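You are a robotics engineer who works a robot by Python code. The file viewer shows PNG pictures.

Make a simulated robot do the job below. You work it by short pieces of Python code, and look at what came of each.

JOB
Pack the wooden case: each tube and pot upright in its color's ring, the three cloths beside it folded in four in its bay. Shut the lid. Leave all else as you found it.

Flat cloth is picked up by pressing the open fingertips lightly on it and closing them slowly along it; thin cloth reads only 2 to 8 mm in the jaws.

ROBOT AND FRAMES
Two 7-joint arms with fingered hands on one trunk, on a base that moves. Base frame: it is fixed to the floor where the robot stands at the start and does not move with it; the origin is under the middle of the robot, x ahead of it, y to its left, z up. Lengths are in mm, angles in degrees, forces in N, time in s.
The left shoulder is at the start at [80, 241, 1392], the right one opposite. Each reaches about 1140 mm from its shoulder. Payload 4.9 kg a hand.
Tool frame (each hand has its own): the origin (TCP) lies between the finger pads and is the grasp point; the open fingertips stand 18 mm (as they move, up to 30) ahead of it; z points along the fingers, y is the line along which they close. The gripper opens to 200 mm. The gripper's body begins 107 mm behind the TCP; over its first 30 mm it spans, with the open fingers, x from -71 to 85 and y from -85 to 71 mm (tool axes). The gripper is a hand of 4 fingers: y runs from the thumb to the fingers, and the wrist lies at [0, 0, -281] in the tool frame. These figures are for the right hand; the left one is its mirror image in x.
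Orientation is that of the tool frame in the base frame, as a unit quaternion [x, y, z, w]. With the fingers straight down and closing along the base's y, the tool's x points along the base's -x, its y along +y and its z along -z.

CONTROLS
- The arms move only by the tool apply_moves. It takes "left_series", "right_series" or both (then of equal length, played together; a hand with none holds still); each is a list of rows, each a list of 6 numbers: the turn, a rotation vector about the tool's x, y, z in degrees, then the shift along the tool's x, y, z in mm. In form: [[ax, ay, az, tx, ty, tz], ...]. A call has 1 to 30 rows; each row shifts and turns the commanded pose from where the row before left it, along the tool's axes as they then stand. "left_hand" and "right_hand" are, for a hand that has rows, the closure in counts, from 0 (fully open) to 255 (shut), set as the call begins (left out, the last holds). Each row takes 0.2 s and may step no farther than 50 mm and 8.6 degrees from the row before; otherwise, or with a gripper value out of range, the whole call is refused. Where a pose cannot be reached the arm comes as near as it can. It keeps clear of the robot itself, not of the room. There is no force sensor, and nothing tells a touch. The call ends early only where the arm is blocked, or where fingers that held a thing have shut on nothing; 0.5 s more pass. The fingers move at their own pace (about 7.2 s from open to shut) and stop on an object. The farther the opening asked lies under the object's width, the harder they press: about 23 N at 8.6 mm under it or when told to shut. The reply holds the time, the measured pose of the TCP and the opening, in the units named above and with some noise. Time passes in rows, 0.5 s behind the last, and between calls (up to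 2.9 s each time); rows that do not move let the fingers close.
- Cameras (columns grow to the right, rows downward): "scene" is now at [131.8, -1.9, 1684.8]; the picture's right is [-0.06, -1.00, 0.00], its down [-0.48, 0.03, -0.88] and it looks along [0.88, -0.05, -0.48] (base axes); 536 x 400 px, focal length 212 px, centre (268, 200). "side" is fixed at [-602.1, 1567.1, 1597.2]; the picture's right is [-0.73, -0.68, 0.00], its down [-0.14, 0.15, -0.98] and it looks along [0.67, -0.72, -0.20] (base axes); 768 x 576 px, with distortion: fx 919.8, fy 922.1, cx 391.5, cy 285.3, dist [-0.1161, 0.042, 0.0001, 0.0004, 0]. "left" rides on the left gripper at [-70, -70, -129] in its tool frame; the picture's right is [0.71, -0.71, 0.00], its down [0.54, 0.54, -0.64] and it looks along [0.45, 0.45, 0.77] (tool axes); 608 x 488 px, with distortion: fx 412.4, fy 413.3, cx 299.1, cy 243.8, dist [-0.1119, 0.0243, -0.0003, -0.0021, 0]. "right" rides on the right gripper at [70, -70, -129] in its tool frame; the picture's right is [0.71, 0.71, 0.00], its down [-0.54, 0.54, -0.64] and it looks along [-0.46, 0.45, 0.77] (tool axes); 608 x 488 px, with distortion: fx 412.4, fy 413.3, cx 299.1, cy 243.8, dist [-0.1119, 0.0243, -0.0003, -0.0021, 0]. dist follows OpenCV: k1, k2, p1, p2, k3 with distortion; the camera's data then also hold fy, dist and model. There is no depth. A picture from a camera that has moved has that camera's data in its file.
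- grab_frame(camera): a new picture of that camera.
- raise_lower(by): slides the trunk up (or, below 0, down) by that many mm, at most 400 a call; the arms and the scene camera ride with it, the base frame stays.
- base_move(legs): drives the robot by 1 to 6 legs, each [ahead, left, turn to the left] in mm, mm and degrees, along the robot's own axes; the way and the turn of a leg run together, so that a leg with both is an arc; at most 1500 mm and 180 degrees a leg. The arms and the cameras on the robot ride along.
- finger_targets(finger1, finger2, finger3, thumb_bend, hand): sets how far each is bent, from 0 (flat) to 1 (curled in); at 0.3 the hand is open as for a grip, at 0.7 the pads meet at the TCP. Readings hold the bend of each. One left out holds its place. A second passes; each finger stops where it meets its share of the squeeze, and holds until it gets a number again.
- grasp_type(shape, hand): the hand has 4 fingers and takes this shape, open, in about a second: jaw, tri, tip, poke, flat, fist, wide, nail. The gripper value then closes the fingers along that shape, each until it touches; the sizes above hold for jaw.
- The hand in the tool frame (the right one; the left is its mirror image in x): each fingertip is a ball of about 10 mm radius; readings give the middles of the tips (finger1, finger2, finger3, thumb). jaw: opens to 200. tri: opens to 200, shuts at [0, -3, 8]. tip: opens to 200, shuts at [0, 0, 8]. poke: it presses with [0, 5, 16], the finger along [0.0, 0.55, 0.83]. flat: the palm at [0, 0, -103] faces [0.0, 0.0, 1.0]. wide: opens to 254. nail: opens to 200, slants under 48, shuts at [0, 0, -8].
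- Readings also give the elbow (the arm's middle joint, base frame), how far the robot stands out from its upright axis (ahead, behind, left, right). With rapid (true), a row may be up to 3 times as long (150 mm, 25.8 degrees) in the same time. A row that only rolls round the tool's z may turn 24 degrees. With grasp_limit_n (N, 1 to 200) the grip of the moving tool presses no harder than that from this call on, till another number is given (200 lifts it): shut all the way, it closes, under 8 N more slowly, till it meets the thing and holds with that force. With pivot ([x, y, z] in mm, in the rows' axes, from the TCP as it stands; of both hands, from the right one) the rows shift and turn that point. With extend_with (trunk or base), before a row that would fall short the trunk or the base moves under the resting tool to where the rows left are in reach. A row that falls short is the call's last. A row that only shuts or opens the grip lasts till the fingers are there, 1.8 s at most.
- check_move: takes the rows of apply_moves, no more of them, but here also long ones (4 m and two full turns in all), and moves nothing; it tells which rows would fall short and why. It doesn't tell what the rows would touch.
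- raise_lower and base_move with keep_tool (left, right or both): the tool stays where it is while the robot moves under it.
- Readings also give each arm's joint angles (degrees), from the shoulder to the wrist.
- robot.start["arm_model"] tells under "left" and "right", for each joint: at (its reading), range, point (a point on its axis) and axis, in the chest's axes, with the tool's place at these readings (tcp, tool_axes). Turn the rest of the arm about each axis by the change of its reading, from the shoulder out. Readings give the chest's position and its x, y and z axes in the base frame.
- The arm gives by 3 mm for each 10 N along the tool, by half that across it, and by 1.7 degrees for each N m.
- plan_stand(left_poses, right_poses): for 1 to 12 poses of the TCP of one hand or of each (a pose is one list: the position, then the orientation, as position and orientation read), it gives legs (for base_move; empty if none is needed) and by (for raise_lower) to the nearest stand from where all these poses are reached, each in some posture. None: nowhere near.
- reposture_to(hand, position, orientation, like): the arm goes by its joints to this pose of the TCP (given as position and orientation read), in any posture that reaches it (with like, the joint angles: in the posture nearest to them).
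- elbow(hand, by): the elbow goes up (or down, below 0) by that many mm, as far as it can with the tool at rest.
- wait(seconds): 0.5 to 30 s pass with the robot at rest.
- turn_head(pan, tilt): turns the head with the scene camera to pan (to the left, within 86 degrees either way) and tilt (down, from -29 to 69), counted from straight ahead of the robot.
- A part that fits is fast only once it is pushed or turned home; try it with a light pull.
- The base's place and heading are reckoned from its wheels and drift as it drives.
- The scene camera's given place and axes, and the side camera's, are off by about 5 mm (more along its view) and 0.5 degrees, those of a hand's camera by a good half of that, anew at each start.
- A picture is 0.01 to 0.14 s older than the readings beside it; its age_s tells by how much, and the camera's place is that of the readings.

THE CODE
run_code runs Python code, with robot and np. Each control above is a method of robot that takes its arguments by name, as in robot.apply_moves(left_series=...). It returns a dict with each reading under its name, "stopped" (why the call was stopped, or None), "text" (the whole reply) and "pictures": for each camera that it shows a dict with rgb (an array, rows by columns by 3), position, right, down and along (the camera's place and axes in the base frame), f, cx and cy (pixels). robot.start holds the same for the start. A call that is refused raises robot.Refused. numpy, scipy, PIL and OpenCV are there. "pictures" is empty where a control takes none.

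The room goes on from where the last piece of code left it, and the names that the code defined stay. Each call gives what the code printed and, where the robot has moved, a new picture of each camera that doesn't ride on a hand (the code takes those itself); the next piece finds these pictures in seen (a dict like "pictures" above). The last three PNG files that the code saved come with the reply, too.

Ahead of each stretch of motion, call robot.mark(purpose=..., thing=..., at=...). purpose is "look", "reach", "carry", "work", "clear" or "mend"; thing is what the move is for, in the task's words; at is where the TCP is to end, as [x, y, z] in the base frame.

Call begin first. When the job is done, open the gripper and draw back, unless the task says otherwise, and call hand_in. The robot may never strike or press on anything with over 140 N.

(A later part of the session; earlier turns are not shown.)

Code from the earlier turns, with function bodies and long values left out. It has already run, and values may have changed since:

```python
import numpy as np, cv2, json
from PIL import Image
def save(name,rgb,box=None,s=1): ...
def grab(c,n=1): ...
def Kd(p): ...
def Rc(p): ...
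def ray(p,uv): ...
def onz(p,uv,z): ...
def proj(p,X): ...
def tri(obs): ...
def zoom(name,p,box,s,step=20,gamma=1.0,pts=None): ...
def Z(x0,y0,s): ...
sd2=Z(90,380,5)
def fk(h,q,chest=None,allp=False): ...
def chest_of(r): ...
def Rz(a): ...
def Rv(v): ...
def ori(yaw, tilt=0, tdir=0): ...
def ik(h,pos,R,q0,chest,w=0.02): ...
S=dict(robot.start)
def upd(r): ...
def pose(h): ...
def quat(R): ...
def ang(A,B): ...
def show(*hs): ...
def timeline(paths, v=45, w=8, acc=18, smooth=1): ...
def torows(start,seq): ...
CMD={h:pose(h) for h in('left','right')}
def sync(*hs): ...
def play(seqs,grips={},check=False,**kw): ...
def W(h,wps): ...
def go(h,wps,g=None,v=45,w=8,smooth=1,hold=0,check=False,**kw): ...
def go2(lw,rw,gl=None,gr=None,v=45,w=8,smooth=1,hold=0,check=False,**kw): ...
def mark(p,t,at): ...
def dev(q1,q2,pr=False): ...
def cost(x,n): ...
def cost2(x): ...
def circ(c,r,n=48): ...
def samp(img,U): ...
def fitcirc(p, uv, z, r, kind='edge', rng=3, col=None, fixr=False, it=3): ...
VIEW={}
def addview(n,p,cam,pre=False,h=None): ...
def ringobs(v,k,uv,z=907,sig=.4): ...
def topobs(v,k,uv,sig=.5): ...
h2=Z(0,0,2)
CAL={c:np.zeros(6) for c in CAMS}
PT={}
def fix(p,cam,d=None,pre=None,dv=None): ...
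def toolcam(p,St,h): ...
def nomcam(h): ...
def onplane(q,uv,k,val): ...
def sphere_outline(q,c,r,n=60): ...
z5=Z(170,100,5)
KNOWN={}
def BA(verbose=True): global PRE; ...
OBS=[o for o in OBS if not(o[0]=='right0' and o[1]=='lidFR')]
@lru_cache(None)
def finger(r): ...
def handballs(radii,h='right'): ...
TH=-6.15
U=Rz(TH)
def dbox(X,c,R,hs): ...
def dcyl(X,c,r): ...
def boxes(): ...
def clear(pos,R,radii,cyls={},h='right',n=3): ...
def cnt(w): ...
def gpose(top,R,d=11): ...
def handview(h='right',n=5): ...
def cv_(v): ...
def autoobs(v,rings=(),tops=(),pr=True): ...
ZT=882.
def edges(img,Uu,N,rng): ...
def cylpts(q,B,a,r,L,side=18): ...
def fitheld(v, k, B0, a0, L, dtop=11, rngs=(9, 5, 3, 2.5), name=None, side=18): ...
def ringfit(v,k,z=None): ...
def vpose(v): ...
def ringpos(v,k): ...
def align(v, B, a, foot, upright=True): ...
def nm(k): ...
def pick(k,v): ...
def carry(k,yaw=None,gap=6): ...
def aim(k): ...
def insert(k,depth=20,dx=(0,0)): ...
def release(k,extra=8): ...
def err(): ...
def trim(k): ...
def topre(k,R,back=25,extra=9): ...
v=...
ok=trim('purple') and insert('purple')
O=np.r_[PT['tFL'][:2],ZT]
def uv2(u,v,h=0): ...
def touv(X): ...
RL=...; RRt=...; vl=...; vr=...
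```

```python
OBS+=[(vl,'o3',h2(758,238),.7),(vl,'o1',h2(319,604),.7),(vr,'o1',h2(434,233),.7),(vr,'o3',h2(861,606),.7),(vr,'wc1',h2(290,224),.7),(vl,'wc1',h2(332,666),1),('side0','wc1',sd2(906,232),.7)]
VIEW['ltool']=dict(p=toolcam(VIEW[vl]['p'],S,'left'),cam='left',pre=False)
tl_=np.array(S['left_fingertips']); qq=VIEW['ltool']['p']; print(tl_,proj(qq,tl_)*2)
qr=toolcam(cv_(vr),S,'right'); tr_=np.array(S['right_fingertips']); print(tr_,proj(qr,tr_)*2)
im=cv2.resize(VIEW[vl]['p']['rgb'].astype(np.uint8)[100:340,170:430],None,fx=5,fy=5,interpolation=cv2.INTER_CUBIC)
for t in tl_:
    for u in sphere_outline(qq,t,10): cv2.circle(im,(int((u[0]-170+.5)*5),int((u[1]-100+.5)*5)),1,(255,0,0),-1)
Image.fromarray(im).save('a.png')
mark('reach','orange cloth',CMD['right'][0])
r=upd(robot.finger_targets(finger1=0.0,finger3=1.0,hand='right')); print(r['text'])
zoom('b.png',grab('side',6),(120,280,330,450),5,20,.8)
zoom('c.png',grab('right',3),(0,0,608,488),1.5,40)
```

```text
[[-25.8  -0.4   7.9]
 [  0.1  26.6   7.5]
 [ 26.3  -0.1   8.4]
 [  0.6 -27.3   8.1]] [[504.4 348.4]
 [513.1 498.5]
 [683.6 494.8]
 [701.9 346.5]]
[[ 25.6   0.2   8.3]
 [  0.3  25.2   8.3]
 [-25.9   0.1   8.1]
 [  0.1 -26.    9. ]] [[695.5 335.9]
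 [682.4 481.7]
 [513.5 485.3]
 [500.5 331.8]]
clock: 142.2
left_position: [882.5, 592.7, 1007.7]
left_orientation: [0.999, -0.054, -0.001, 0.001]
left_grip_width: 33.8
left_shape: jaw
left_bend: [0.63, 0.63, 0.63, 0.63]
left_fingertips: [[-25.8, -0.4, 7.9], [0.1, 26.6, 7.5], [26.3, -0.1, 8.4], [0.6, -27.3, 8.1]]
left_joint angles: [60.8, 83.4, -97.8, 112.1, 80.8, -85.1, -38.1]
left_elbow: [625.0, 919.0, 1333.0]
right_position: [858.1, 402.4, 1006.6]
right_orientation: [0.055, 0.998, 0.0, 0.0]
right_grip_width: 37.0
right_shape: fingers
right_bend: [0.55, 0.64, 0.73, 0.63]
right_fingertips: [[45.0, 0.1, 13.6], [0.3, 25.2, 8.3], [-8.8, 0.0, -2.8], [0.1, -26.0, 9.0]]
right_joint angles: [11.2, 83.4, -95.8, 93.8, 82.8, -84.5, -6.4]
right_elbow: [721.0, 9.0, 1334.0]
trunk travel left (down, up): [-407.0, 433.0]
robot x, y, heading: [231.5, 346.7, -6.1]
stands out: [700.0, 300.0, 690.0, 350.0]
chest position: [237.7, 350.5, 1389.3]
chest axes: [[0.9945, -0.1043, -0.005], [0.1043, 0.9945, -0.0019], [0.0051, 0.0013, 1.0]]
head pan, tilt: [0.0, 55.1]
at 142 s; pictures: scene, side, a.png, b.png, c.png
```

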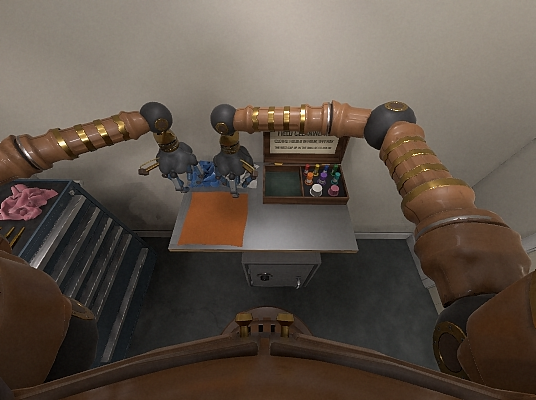

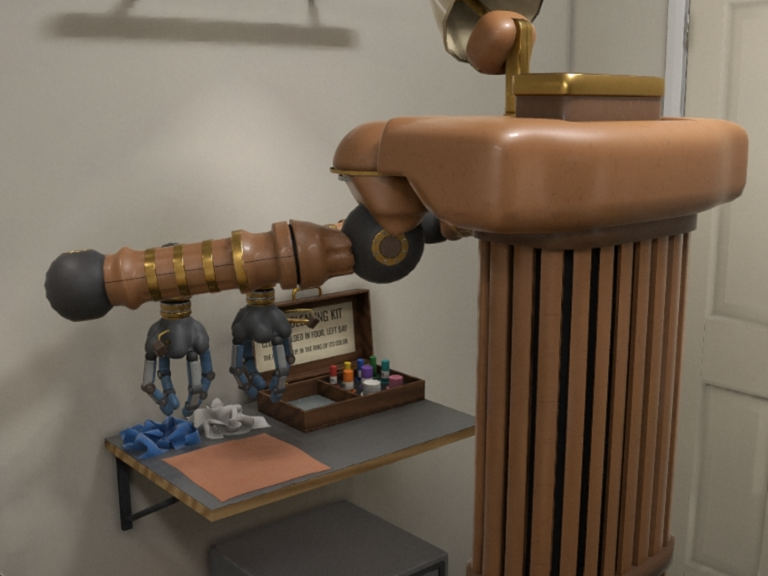

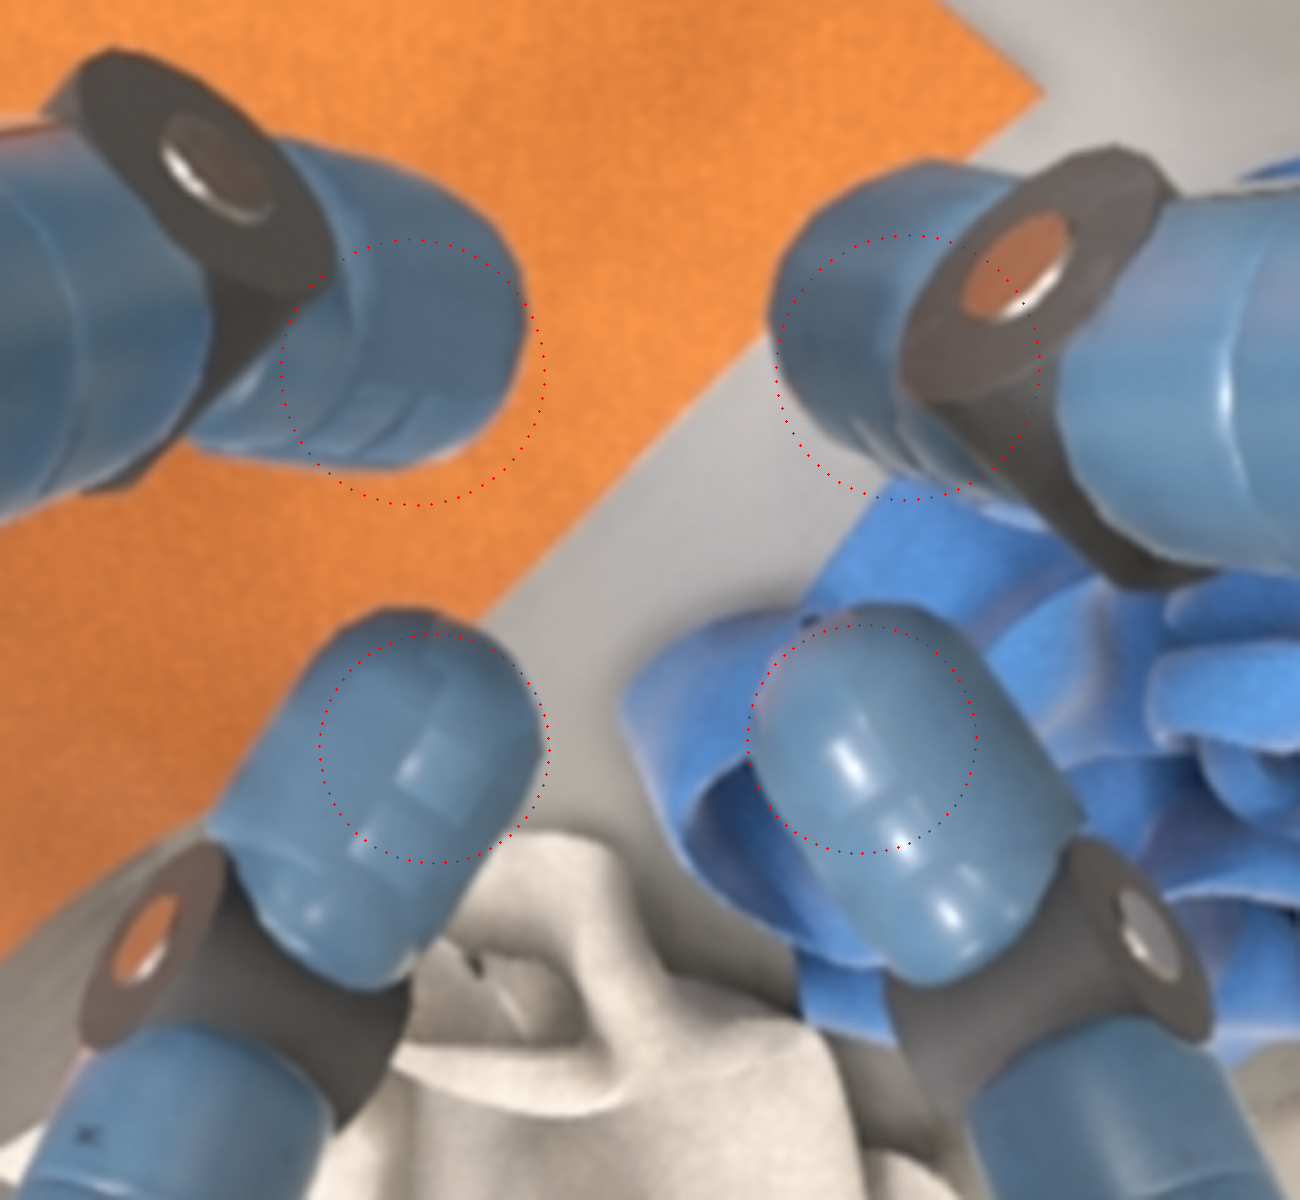

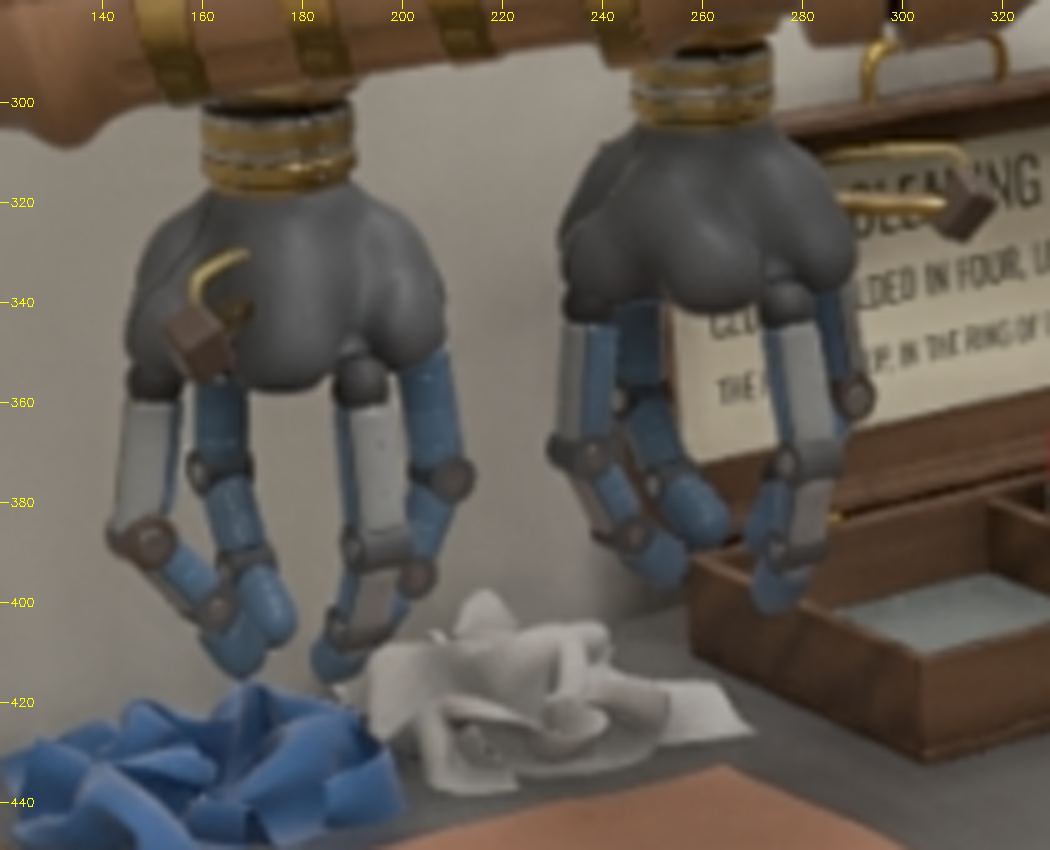

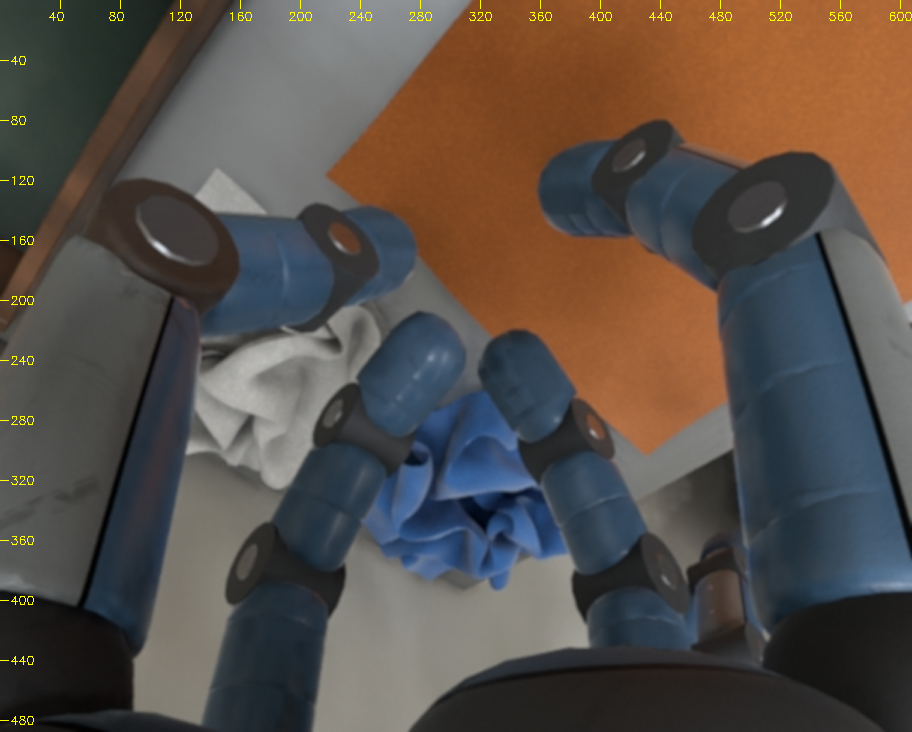

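```python
r=upd(robot.wait(seconds=0.5)); print(S['clock'],S['right_bend'],S['right_fingertips'],S['right_grip_width'])
zoom('b.png',grab('side',6),(120,280,330,450),5,20,.8)
zoom('c.png',grab('right',3),(0,0,608,488),1.5,40)
```

```text
142.7 [0.5, 0.64, 0.77, 0.63] [[55.8, -0.7, 15.1], [0.3, 25.2, 8.3], [1.1, 0.4, -8.1], [0.1, -26.0, 9.0]] 46.7
at 143 s; pictures: scene, side, b.png, c.png
```

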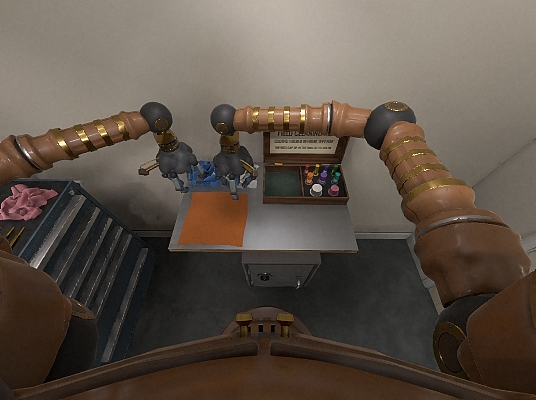

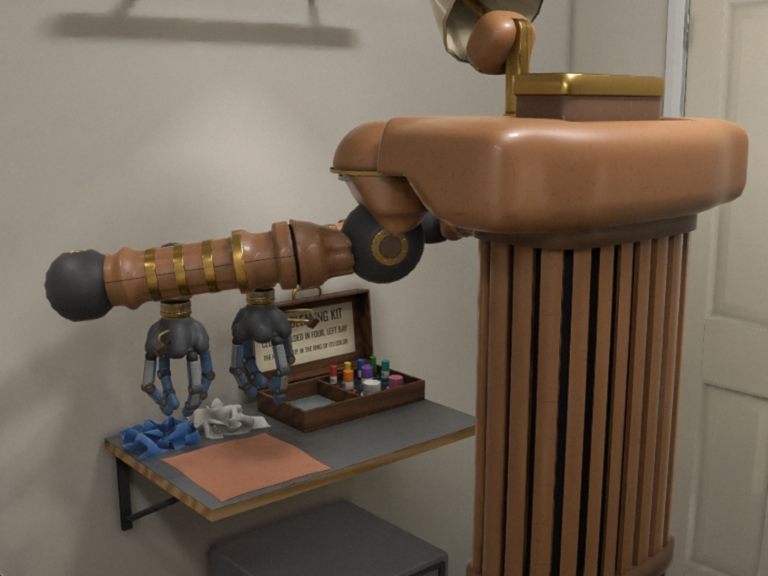

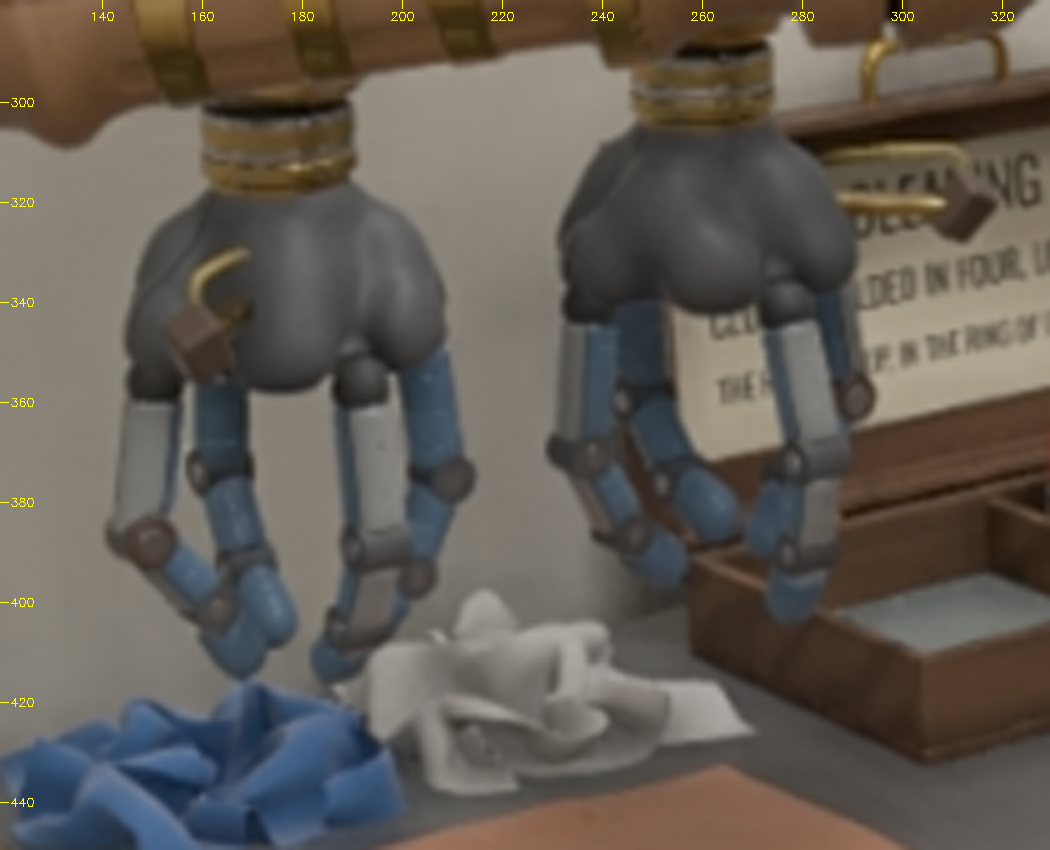

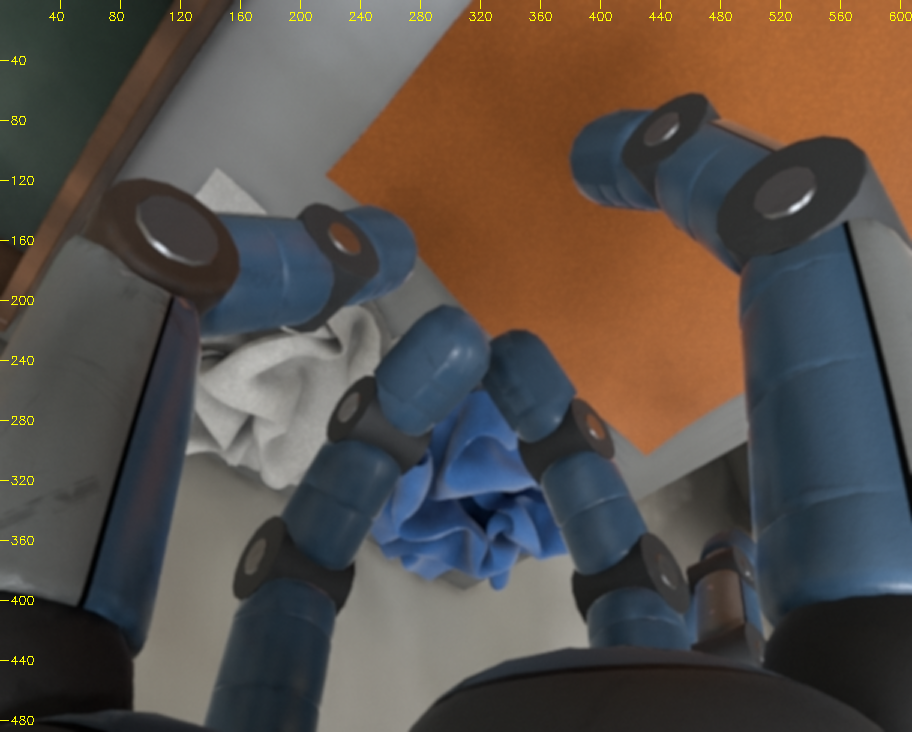

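```python
for i,xy in {0:(395,320),1:(425,724),2:(866,719),3:(903,310)}.items():
    KNOWN['tipL%d'%i]=tl_[i]; OBS.append(('ltool','tipL%d'%i,z5(*xy),1.5))
CALR=CAL['right'].copy()
BA(['o1','o2','o3','o4','wc','tF'])
mark('reach','orange cloth',uv2(240,-62,18))
go('left',[uv2(220,-5,125)],v=30)
upd(robot.grasp_type(shape='tip',hand='right')); r=upd(robot.grasp_type(shape='tip',hand='left')); print(r['text'])
vl=handview('left'); vr=handview('right')
zoom('a.png',cv_(vl),(0,0,608,488),2,40,1.3); zoom('c.png',cv_(vr),(0,0,608,488),2,40)
```

```text
{'scene': [3.04, 5.74, -7.66, -0.21, 0.09, -0.23], 'side': [-1.69, -0.46, -0.92, 0.02, 0.09, -0.1], 'right': [0.46, 1.17, 2.36, -0.42, 0.06, 0.12], 'left': [0.38, 2.52, 5.27, 0.18, 0.06, -0.0]} [ 2.   4.  -0.1] sd right [0.68, 0.71, 1.24, 0.12, 0.12, 0.12]
{'scene0': 0.33, 'side0': 0.18, 'right0': 2.15, 'scene3': 0.4, 'right3': 0.63, 'left3': 0.23, 'right1': 0.25, 'rtool': 0.39, 'right4': 0.11, 'right10': 0.11, 'right14': 0.03, 'left45': 0.2, 'right46': 0.11, 'ltool': 0.81}
o1 [898.6 368.1 883. ] [0.9 0.9 1.4]
o2 [651.7 402.3 882.4] [1.4 1.2 1.6]
o3 [929.6 615.4 883.4] [0.9 0.7 1.4]
o4 [682.7 646.8 881. ] [1.2 1.  1.5]
tFL [671.5 679.1 879.8] [1.2 1.  1.3]
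tFR [595.5 -33.3 879.8] [1.3 1.3 1.3]
wc1 [924.7 329.5 882.3] [1.2 1.  1.7]
clock: 145.6
left_position: [888.9, 649.1, 1007.3]
left_orientation: [0.999, -0.054, -0.001, 0.001]
left_grip_width: 190.9
left_shape: tip
left_bend: [0.1, 0.31, 0.1, 0.32]
left_fingertips: [[-138.0, -0.8, -7.7], [0.5, 108.7, 9.2], [137.8, 0.4, -6.1], [0.1, -108.7, 9.1]]
left_joint angles: [65.7, 83.9, -98.0, 110.3, 81.4, -84.4, -44.9]
left_elbow: [595.0, 943.0, 1337.0]
right_position: [858.1, 402.4, 1006.6]
right_orientation: [0.055, 0.998, 0.0, 0.0]
right_grip_width: 199.3
right_shape: tip
right_bend: [0.0, 0.3, 0.0, 0.3]
right_fingertips: [[145.6, -0.4, -12.5], [0.6, 110.0, 8.4], [-141.8, 0.2, -8.8], [-0.3, -109.8, 8.0]]
right_joint angles: [11.2, 83.4, -95.9, 93.8, 82.7, -84.5, -6.4]
right_elbow: [721.0, 9.0, 1334.0]
trunk travel left (down, up): [-407.0, 433.0]
robot x, y, heading: [231.5, 346.7, -6.1]
stands out: [780.0, 300.0, 710.0, 350.0]
chest position: [237.6, 350.8, 1389.7]
chest axes: [[0.9945, -0.1043, -0.0048], [0.1043, 0.9945, -0.002], [0.005, 0.0015, 1.0]]
head pan, tilt: [0.0, 55.1]
at 146 s; pictures: scene, side, a.png, c.png
```

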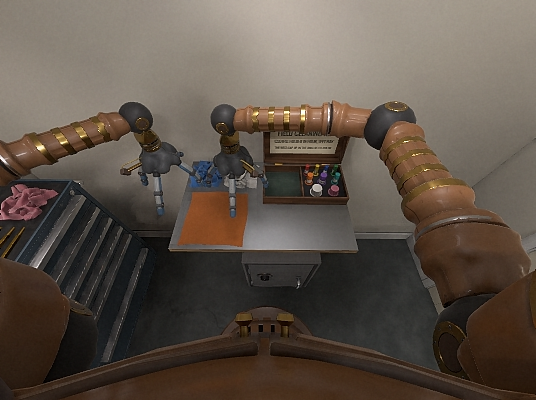

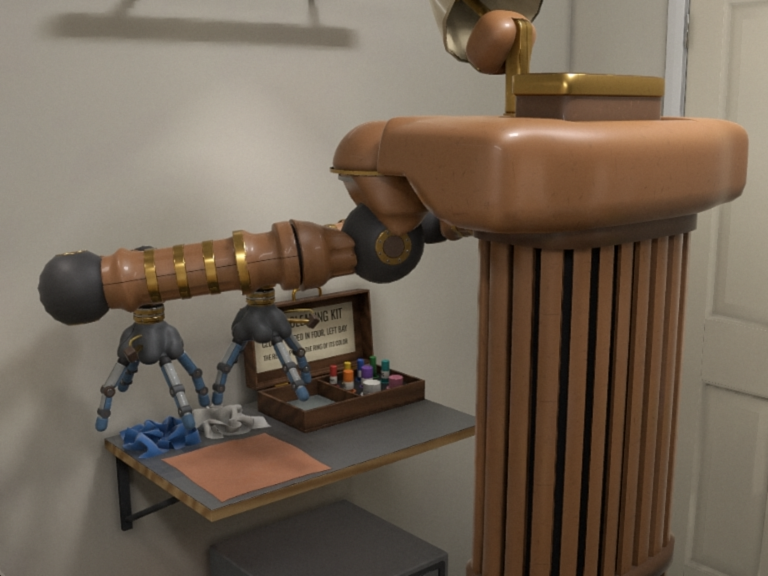

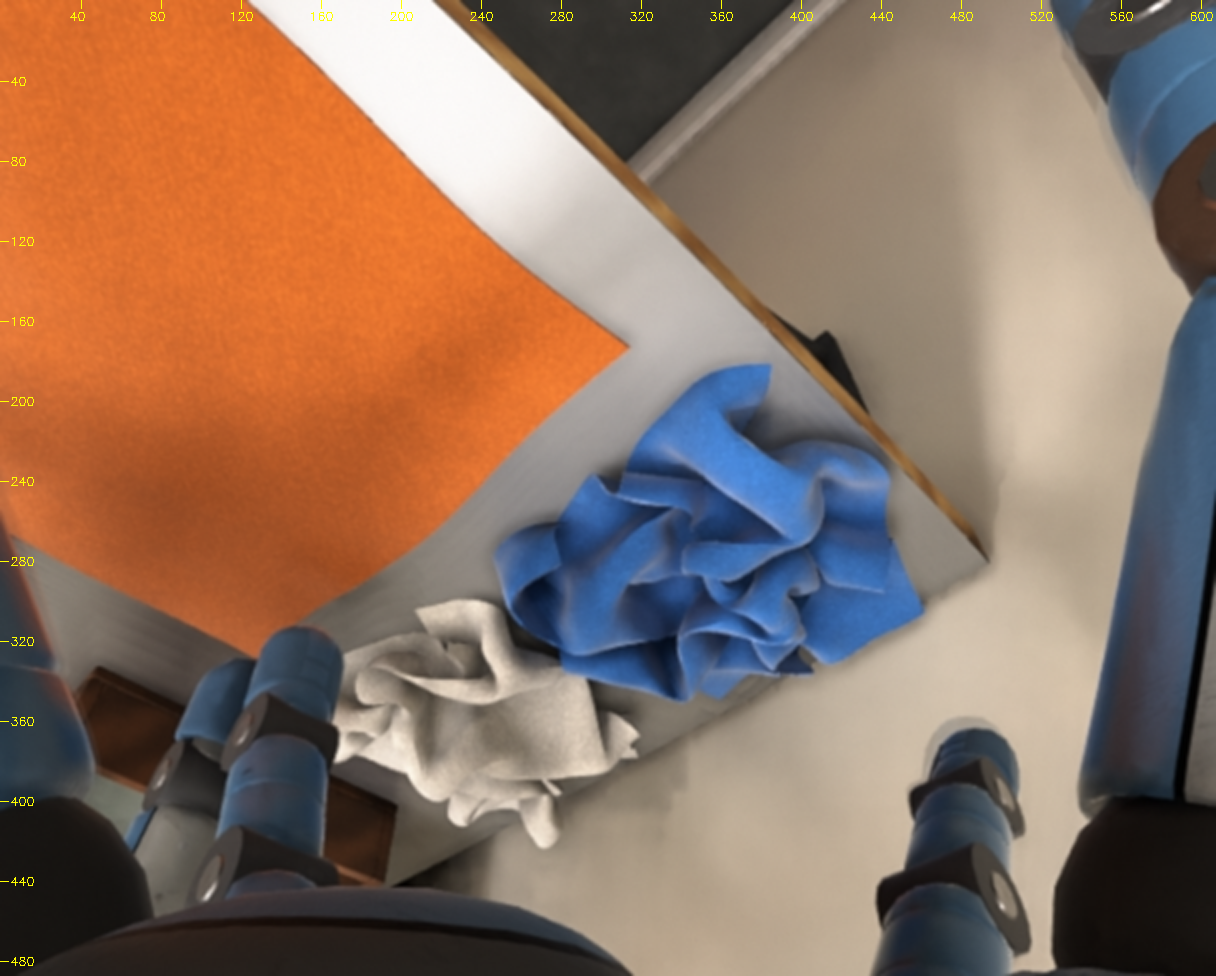

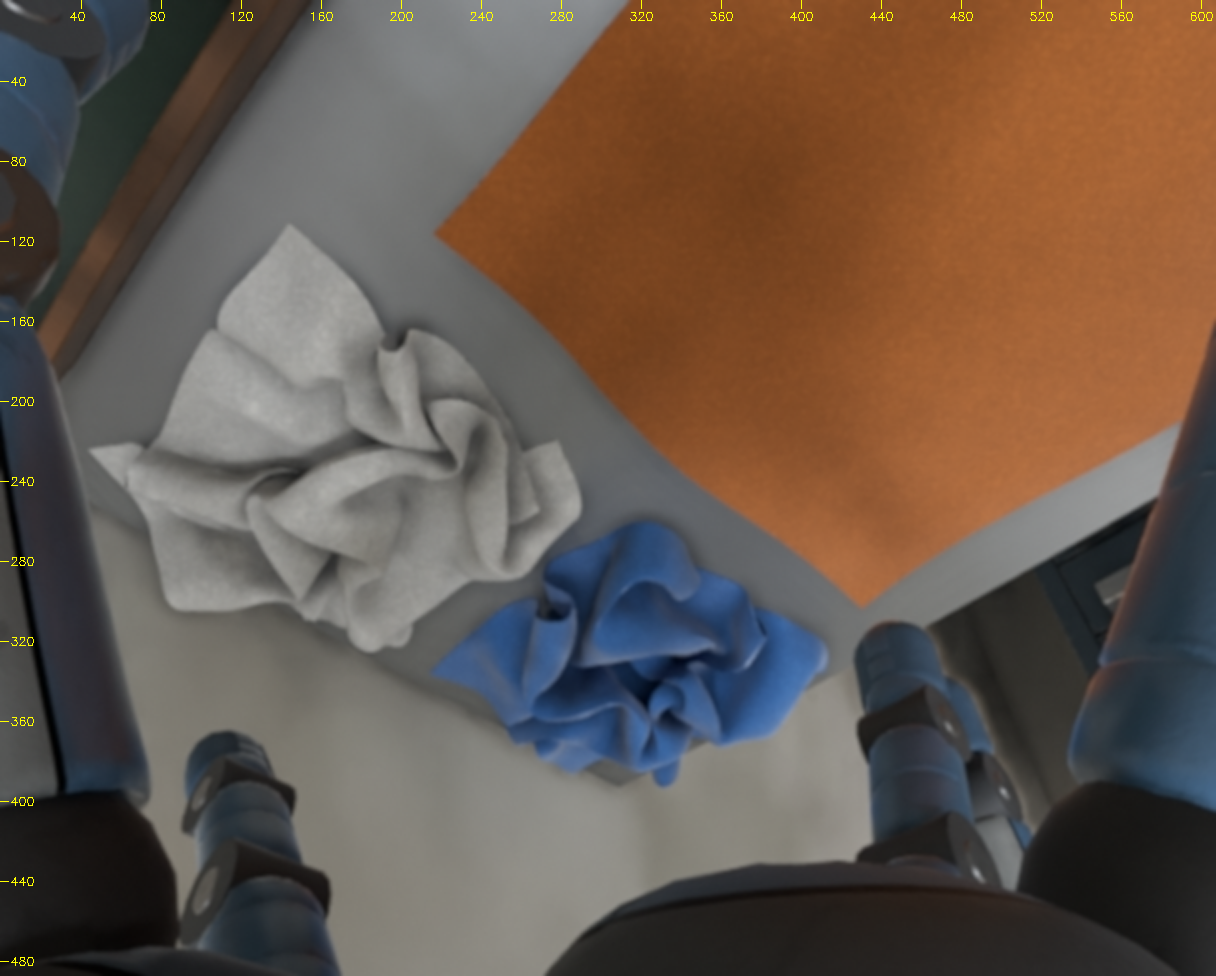

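```python
VPILE=(vl,vr)
for k in('o1','o2','o3','o4'): print(k,touv(PT[k]))
q=cv_(vr); print('far edge',[touv(onz(q,h2(*xy),883))[:2] for xy in[(490,280),(560,340),(660,455),(760,530)]],'side',[touv(onz(q,h2(*xy),883))[:2] for xy in[(470,195),(560,85)]])
q=cv_(vl); print('far edge',[touv(onz(q,h2(*xy),883))[:2] for xy in[(570,395),(500,460),(420,545)]],'side',[touv(onz(q,h2(*xy),883))[:2] for xy in[(570,300),(470,218)]])
PL=uv2(251,-65,18); PR=uv2(249,-254,18)
mark('reach','orange cloth',PR)
go2([uv2(235,-25,105),uv2(251,-60,65),PL+[0,0,12]],[uv2(232,-254,110),uv2(249,-254,65),PR+[0,0,12]],gl=cnt(30),gr=cnt(30),v=[9,12,12],hold=1); show()
print(S['left_fingertips'],S['right_fingertips'])
vl=handview('left'); vr=handview('right')
zoom('a.png',cv_(vl),(0,0,608,488),1.5,40,1.3); zoom('c.png',cv_(vr),(0,0,608,488),1.5,40)
```

```text
o1 [ 258.7 -284.2    1. ]
o2 [   9.5 -276.7    0.4]
o3 [263.1 -35.    1.4]
o4 [ 14.2 -30.3  -1. ]
far edge [array([ 259.2, -260.8]), array([ 259.6, -228.7]), array([ 269.5, -166.6]), array([ 266.8, -107.2])] side [array([ 241.3, -284. ]), array([ 197.8, -286.5])]
far edge [array([262.3, -64.2]), array([ 263.8, -105. ]), array([ 269.3, -163.7])] side [array([236.1, -36.8]), array([194. , -38.2])]
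left [912.4 586.  912.6] z [-0.0, -0.002, -1.0] yaw 173.7 w 32.7 q [57.0, 76.9, -103.4, 102.6, 73.9, -80.0, -41.7] t 149.1
right [892.7 399.6 911.6] z [0.0, 0.0, -1.0] yaw -6.3 w 30.8 q [8.7, 77.0, -99.8, 83.2, 77.7, -78.8, -12.9] t 149.1
[[-144.1, -0.2, -11.9], [-0.9, 21.0, 6.2], [144.8, -0.7, -12.0], [0.1, -26.1, 7.2]] [[143.9, -0.2, -10.7], [-0.6, 18.0, 4.6], [-141.4, -0.2, -8.9], [-0.3, -22.7, 6.2]]
at 150 s; pictures: scene, side, a.png, c.png
```

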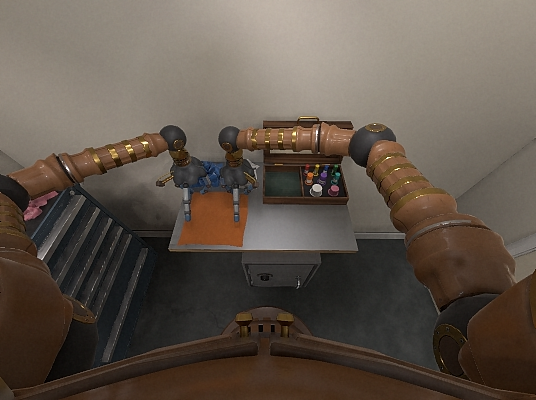

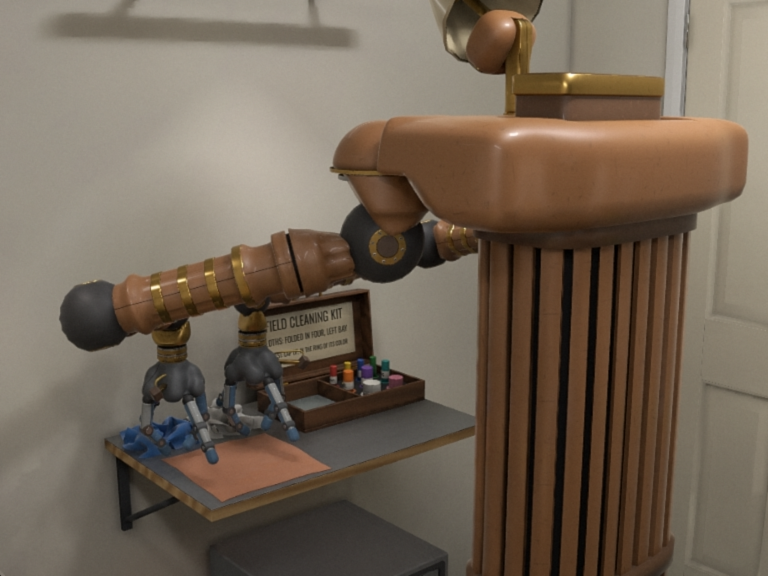

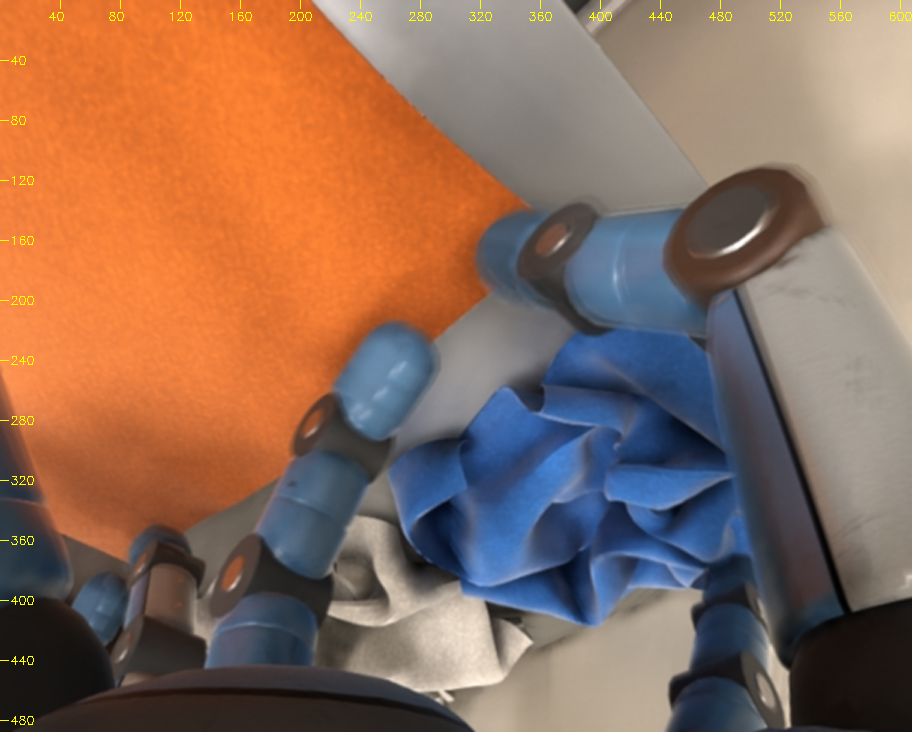

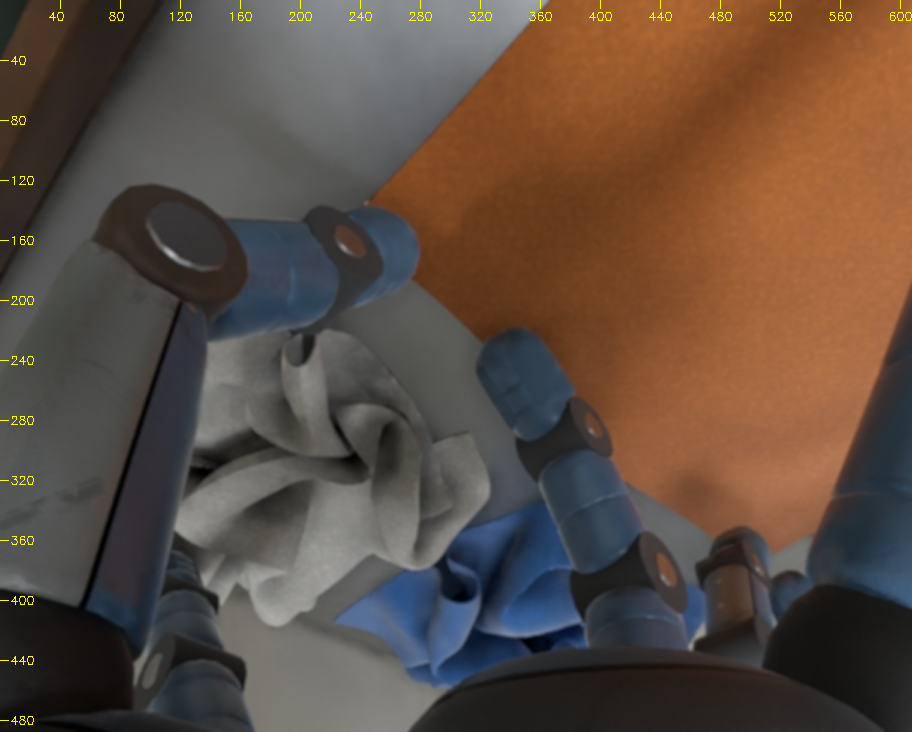

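```python
def rd():
    for h in('left','right'):
        p,R=pose(h); t=np.array(S[h+'_fingertips']); print(h,'uv',touv(p),'dz',round(p[2]-CMD[h][0][2],1),'w',S[h+'_grip_width'],'tips',t[1],t[3],'low',(p+t[[1,3]]@R.T)[:,2]-10-ZT,'t',S['clock'])
rd()
go2([PL+[0,0,3],PL-[0,0,.5]],[PR+[0,0,3],PR-[0,0,.5]],v=[6,3]); rd()
```

```text
left uv [249.1 -66.1  30.6] dz 0.6 w 32.7 tips [-0.9 21.   6.2] [  0.1 -26.1   7.2] low [14.4 13.3] t 149.1
right uv [ 249.5 -253.5   29.6] dz -0.4 w 30.8 tips [-0.6 18.   4.6] [ -0.3 -22.7   6.2] low [15.  13.4] t 149.1
left uv [249.8 -65.9  18.5] dz 1.0 w 30.0 tips [ 0.2 25.3  8.2] [ -1.1 -25.2   8.1] low [0.4 0.3] t 151.2
right uv [ 248.8 -253.2   18.2] dz 0.7 w 29.4 tips [ 0.6 24.3  7.6] [  0.  -24.2   7.7] low [0.6 0.5] t 151.2
at 151 s; pictures: scene, side
```

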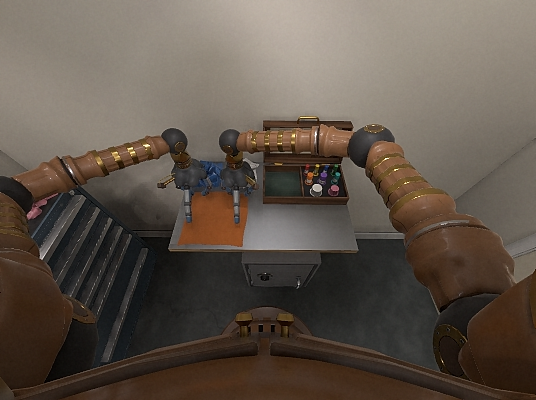

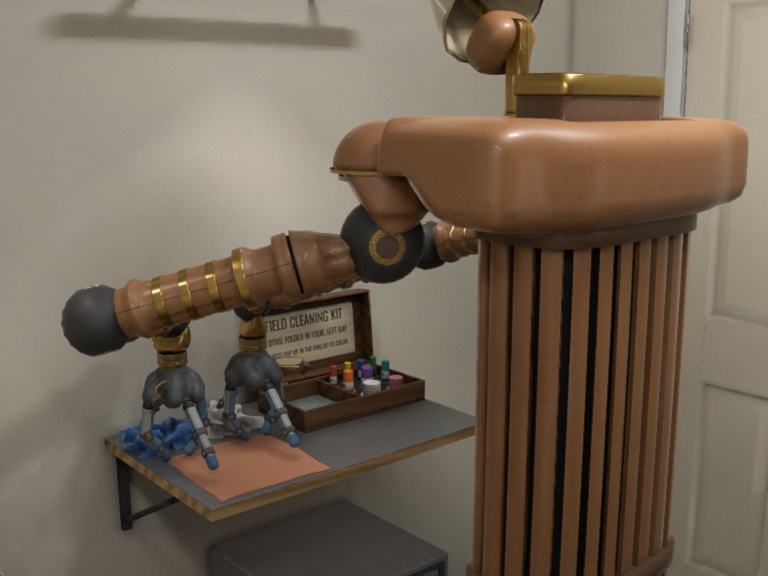

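```python
PL=PL-[0,0,2]; PR=PR-[0,0,1.7]
go2([PL],[PR],v=3,smooth=0); rd()
vl=handview('left',3); vr=handview('right',3)
zoom('a.png',cv_(vl),(150,80,450,330),3,20,1.3); zoom('c.png',cv_(vr),(150,80,450,330),3,20)
```

```text
left uv [249.8 -65.9  17.9] dz 1.9 w 30.2 tips [ 0.2 25.3  8.2] [ -0.5 -23.8   7.5] low [-0.2  0.4] t 151.8
right uv [ 248.8 -253.    17.9] dz 1.6 w 29.7 tips [ 0.6 24.3  7.6] [  0.  -24.2   7.7] low [0.3 0.2] t 151.8
at 152 s; pictures: scene, side, a.png, c.png
```

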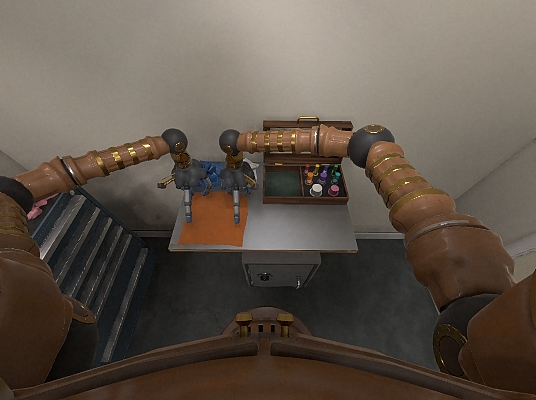

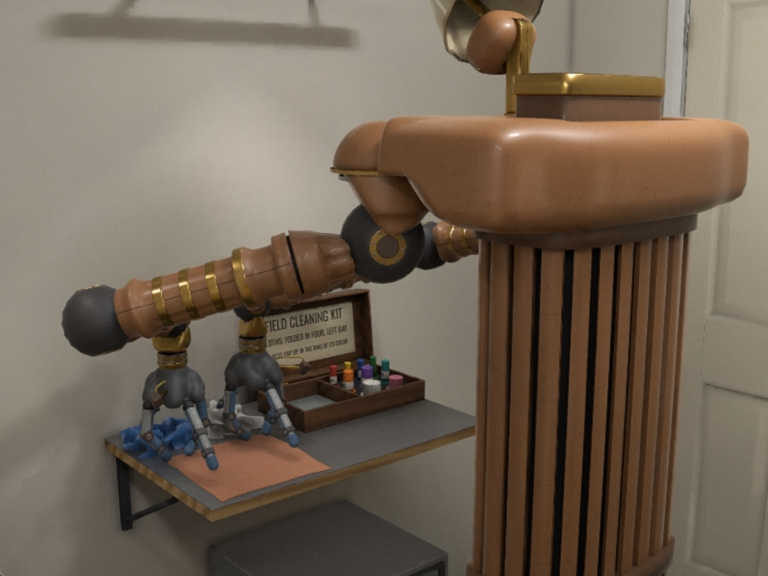

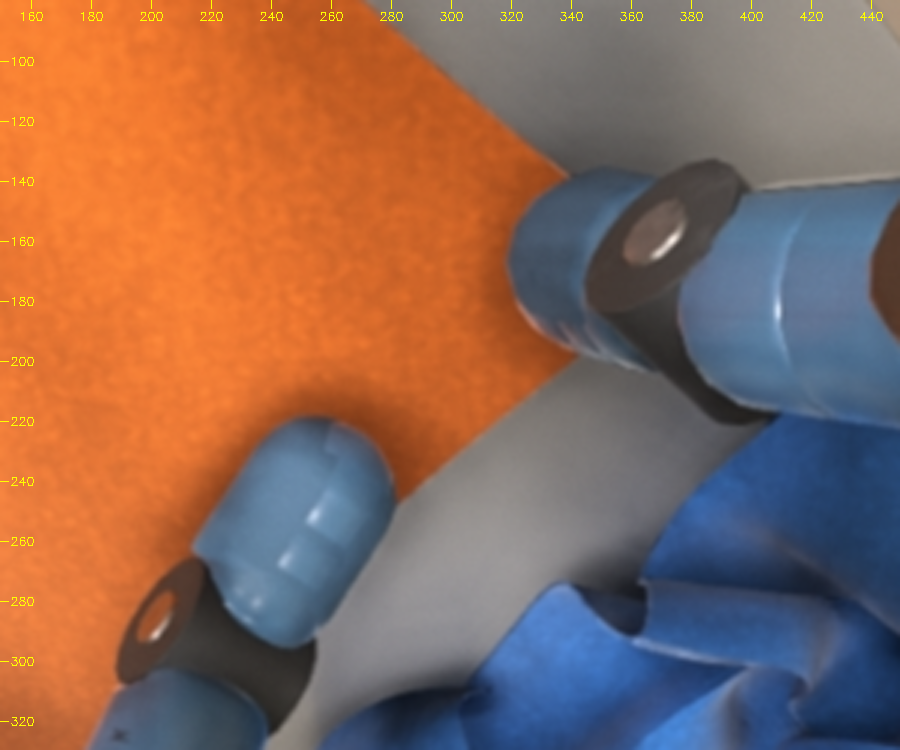

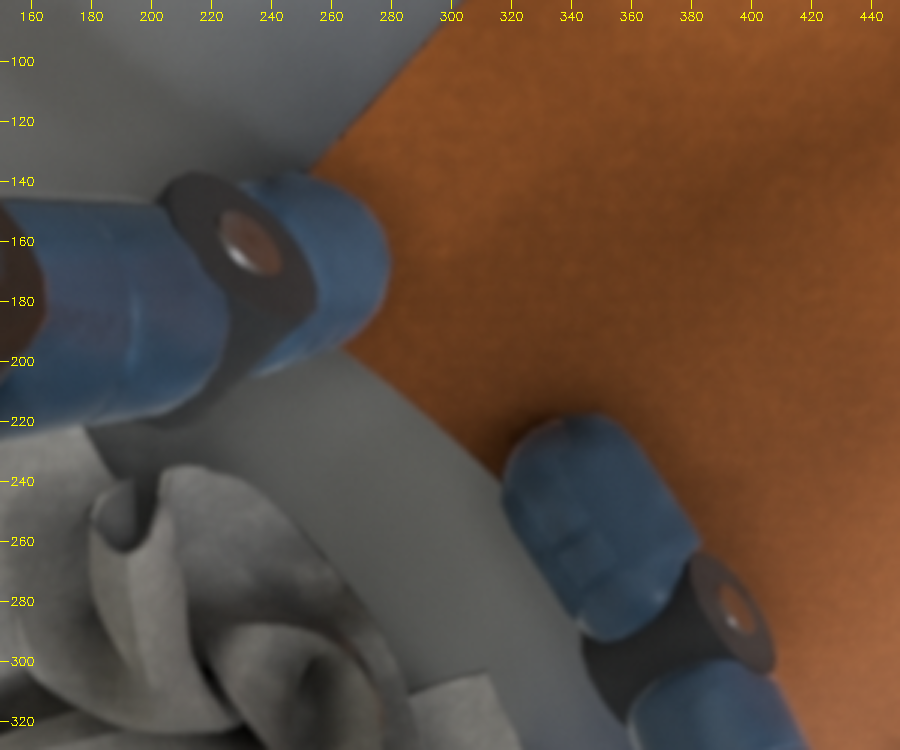

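```python
def lean(R,du=0,dv=0):
    # wrist leans toward +u by du and toward +v by dv degrees
    return Rv(U@[-dv,du,0])@R
def TP(tip,R): return (np.array(tip,float)-R[:,2]*8,R)   # pose that puts the middle of the tips at 'tip'
def tipof(h,cmd=True):
    p,R=CMD[h] if cmd else pose(h); return p+R[:,2]*8
tl0,tr0=tipof('left'),tipof('right')
prof=[(3,0),(6.5,0),(10,.7),(12.5,2),(13,3),(13,3),(13,3)]
sl=[TP(tl0+U@[0,-d,0],lean(RL,0,a)) for d,a in prof]; sr=[TP(tr0+U@[0,d,0],lean(RRt,0,-a)) for d,a in prof]
play({'left':sl,'right':sr},check=True)
mark('work','orange cloth',sr[-1][0])
r=play({'left':sl,'right':sr},{'left':255,'right':255},grasp_limit_n=15); rd()
vl=handview('left',3); vr=handview('right',3)
zoom('a.png',cv_(vl),(150,80,450,330),3,20,1.3); zoom('c.png',cv_(vr),(150,80,450,330),3,20)
```

```text
7 every row is in reach
left fingertips at the last pose, as now bent (base frame): [[767.0, 590.0, 912.0], [909.0, 549.0, 892.0], [1057.0, 558.0, 912.0], [914.0, 597.0, 890.0]]
right fingertips at the last pose, as now bent (base frame): [[749.0, 427.0, 911.0], [897.0, 436.0, 891.0], [1037.0, 396.0, 909.0], [891.0, 387.0, 889.0]]
left uv [249.8 -78.5  20.5] dz 4.5 w 0.0 tips [ 0.2 10.  11. ] [-0.4 -8.5  9.6] low [0.1 0.5] t 153.7
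right uv [ 249.6 -242.2   20.2] dz 3.9 w 0.0 tips [ 0.7 11.3 10.2] [ 0.6 -6.5 10.4] low [ 0.6 -0.5] t 153.7
at 154 s; pictures: scene, side, a.png, c.png
```

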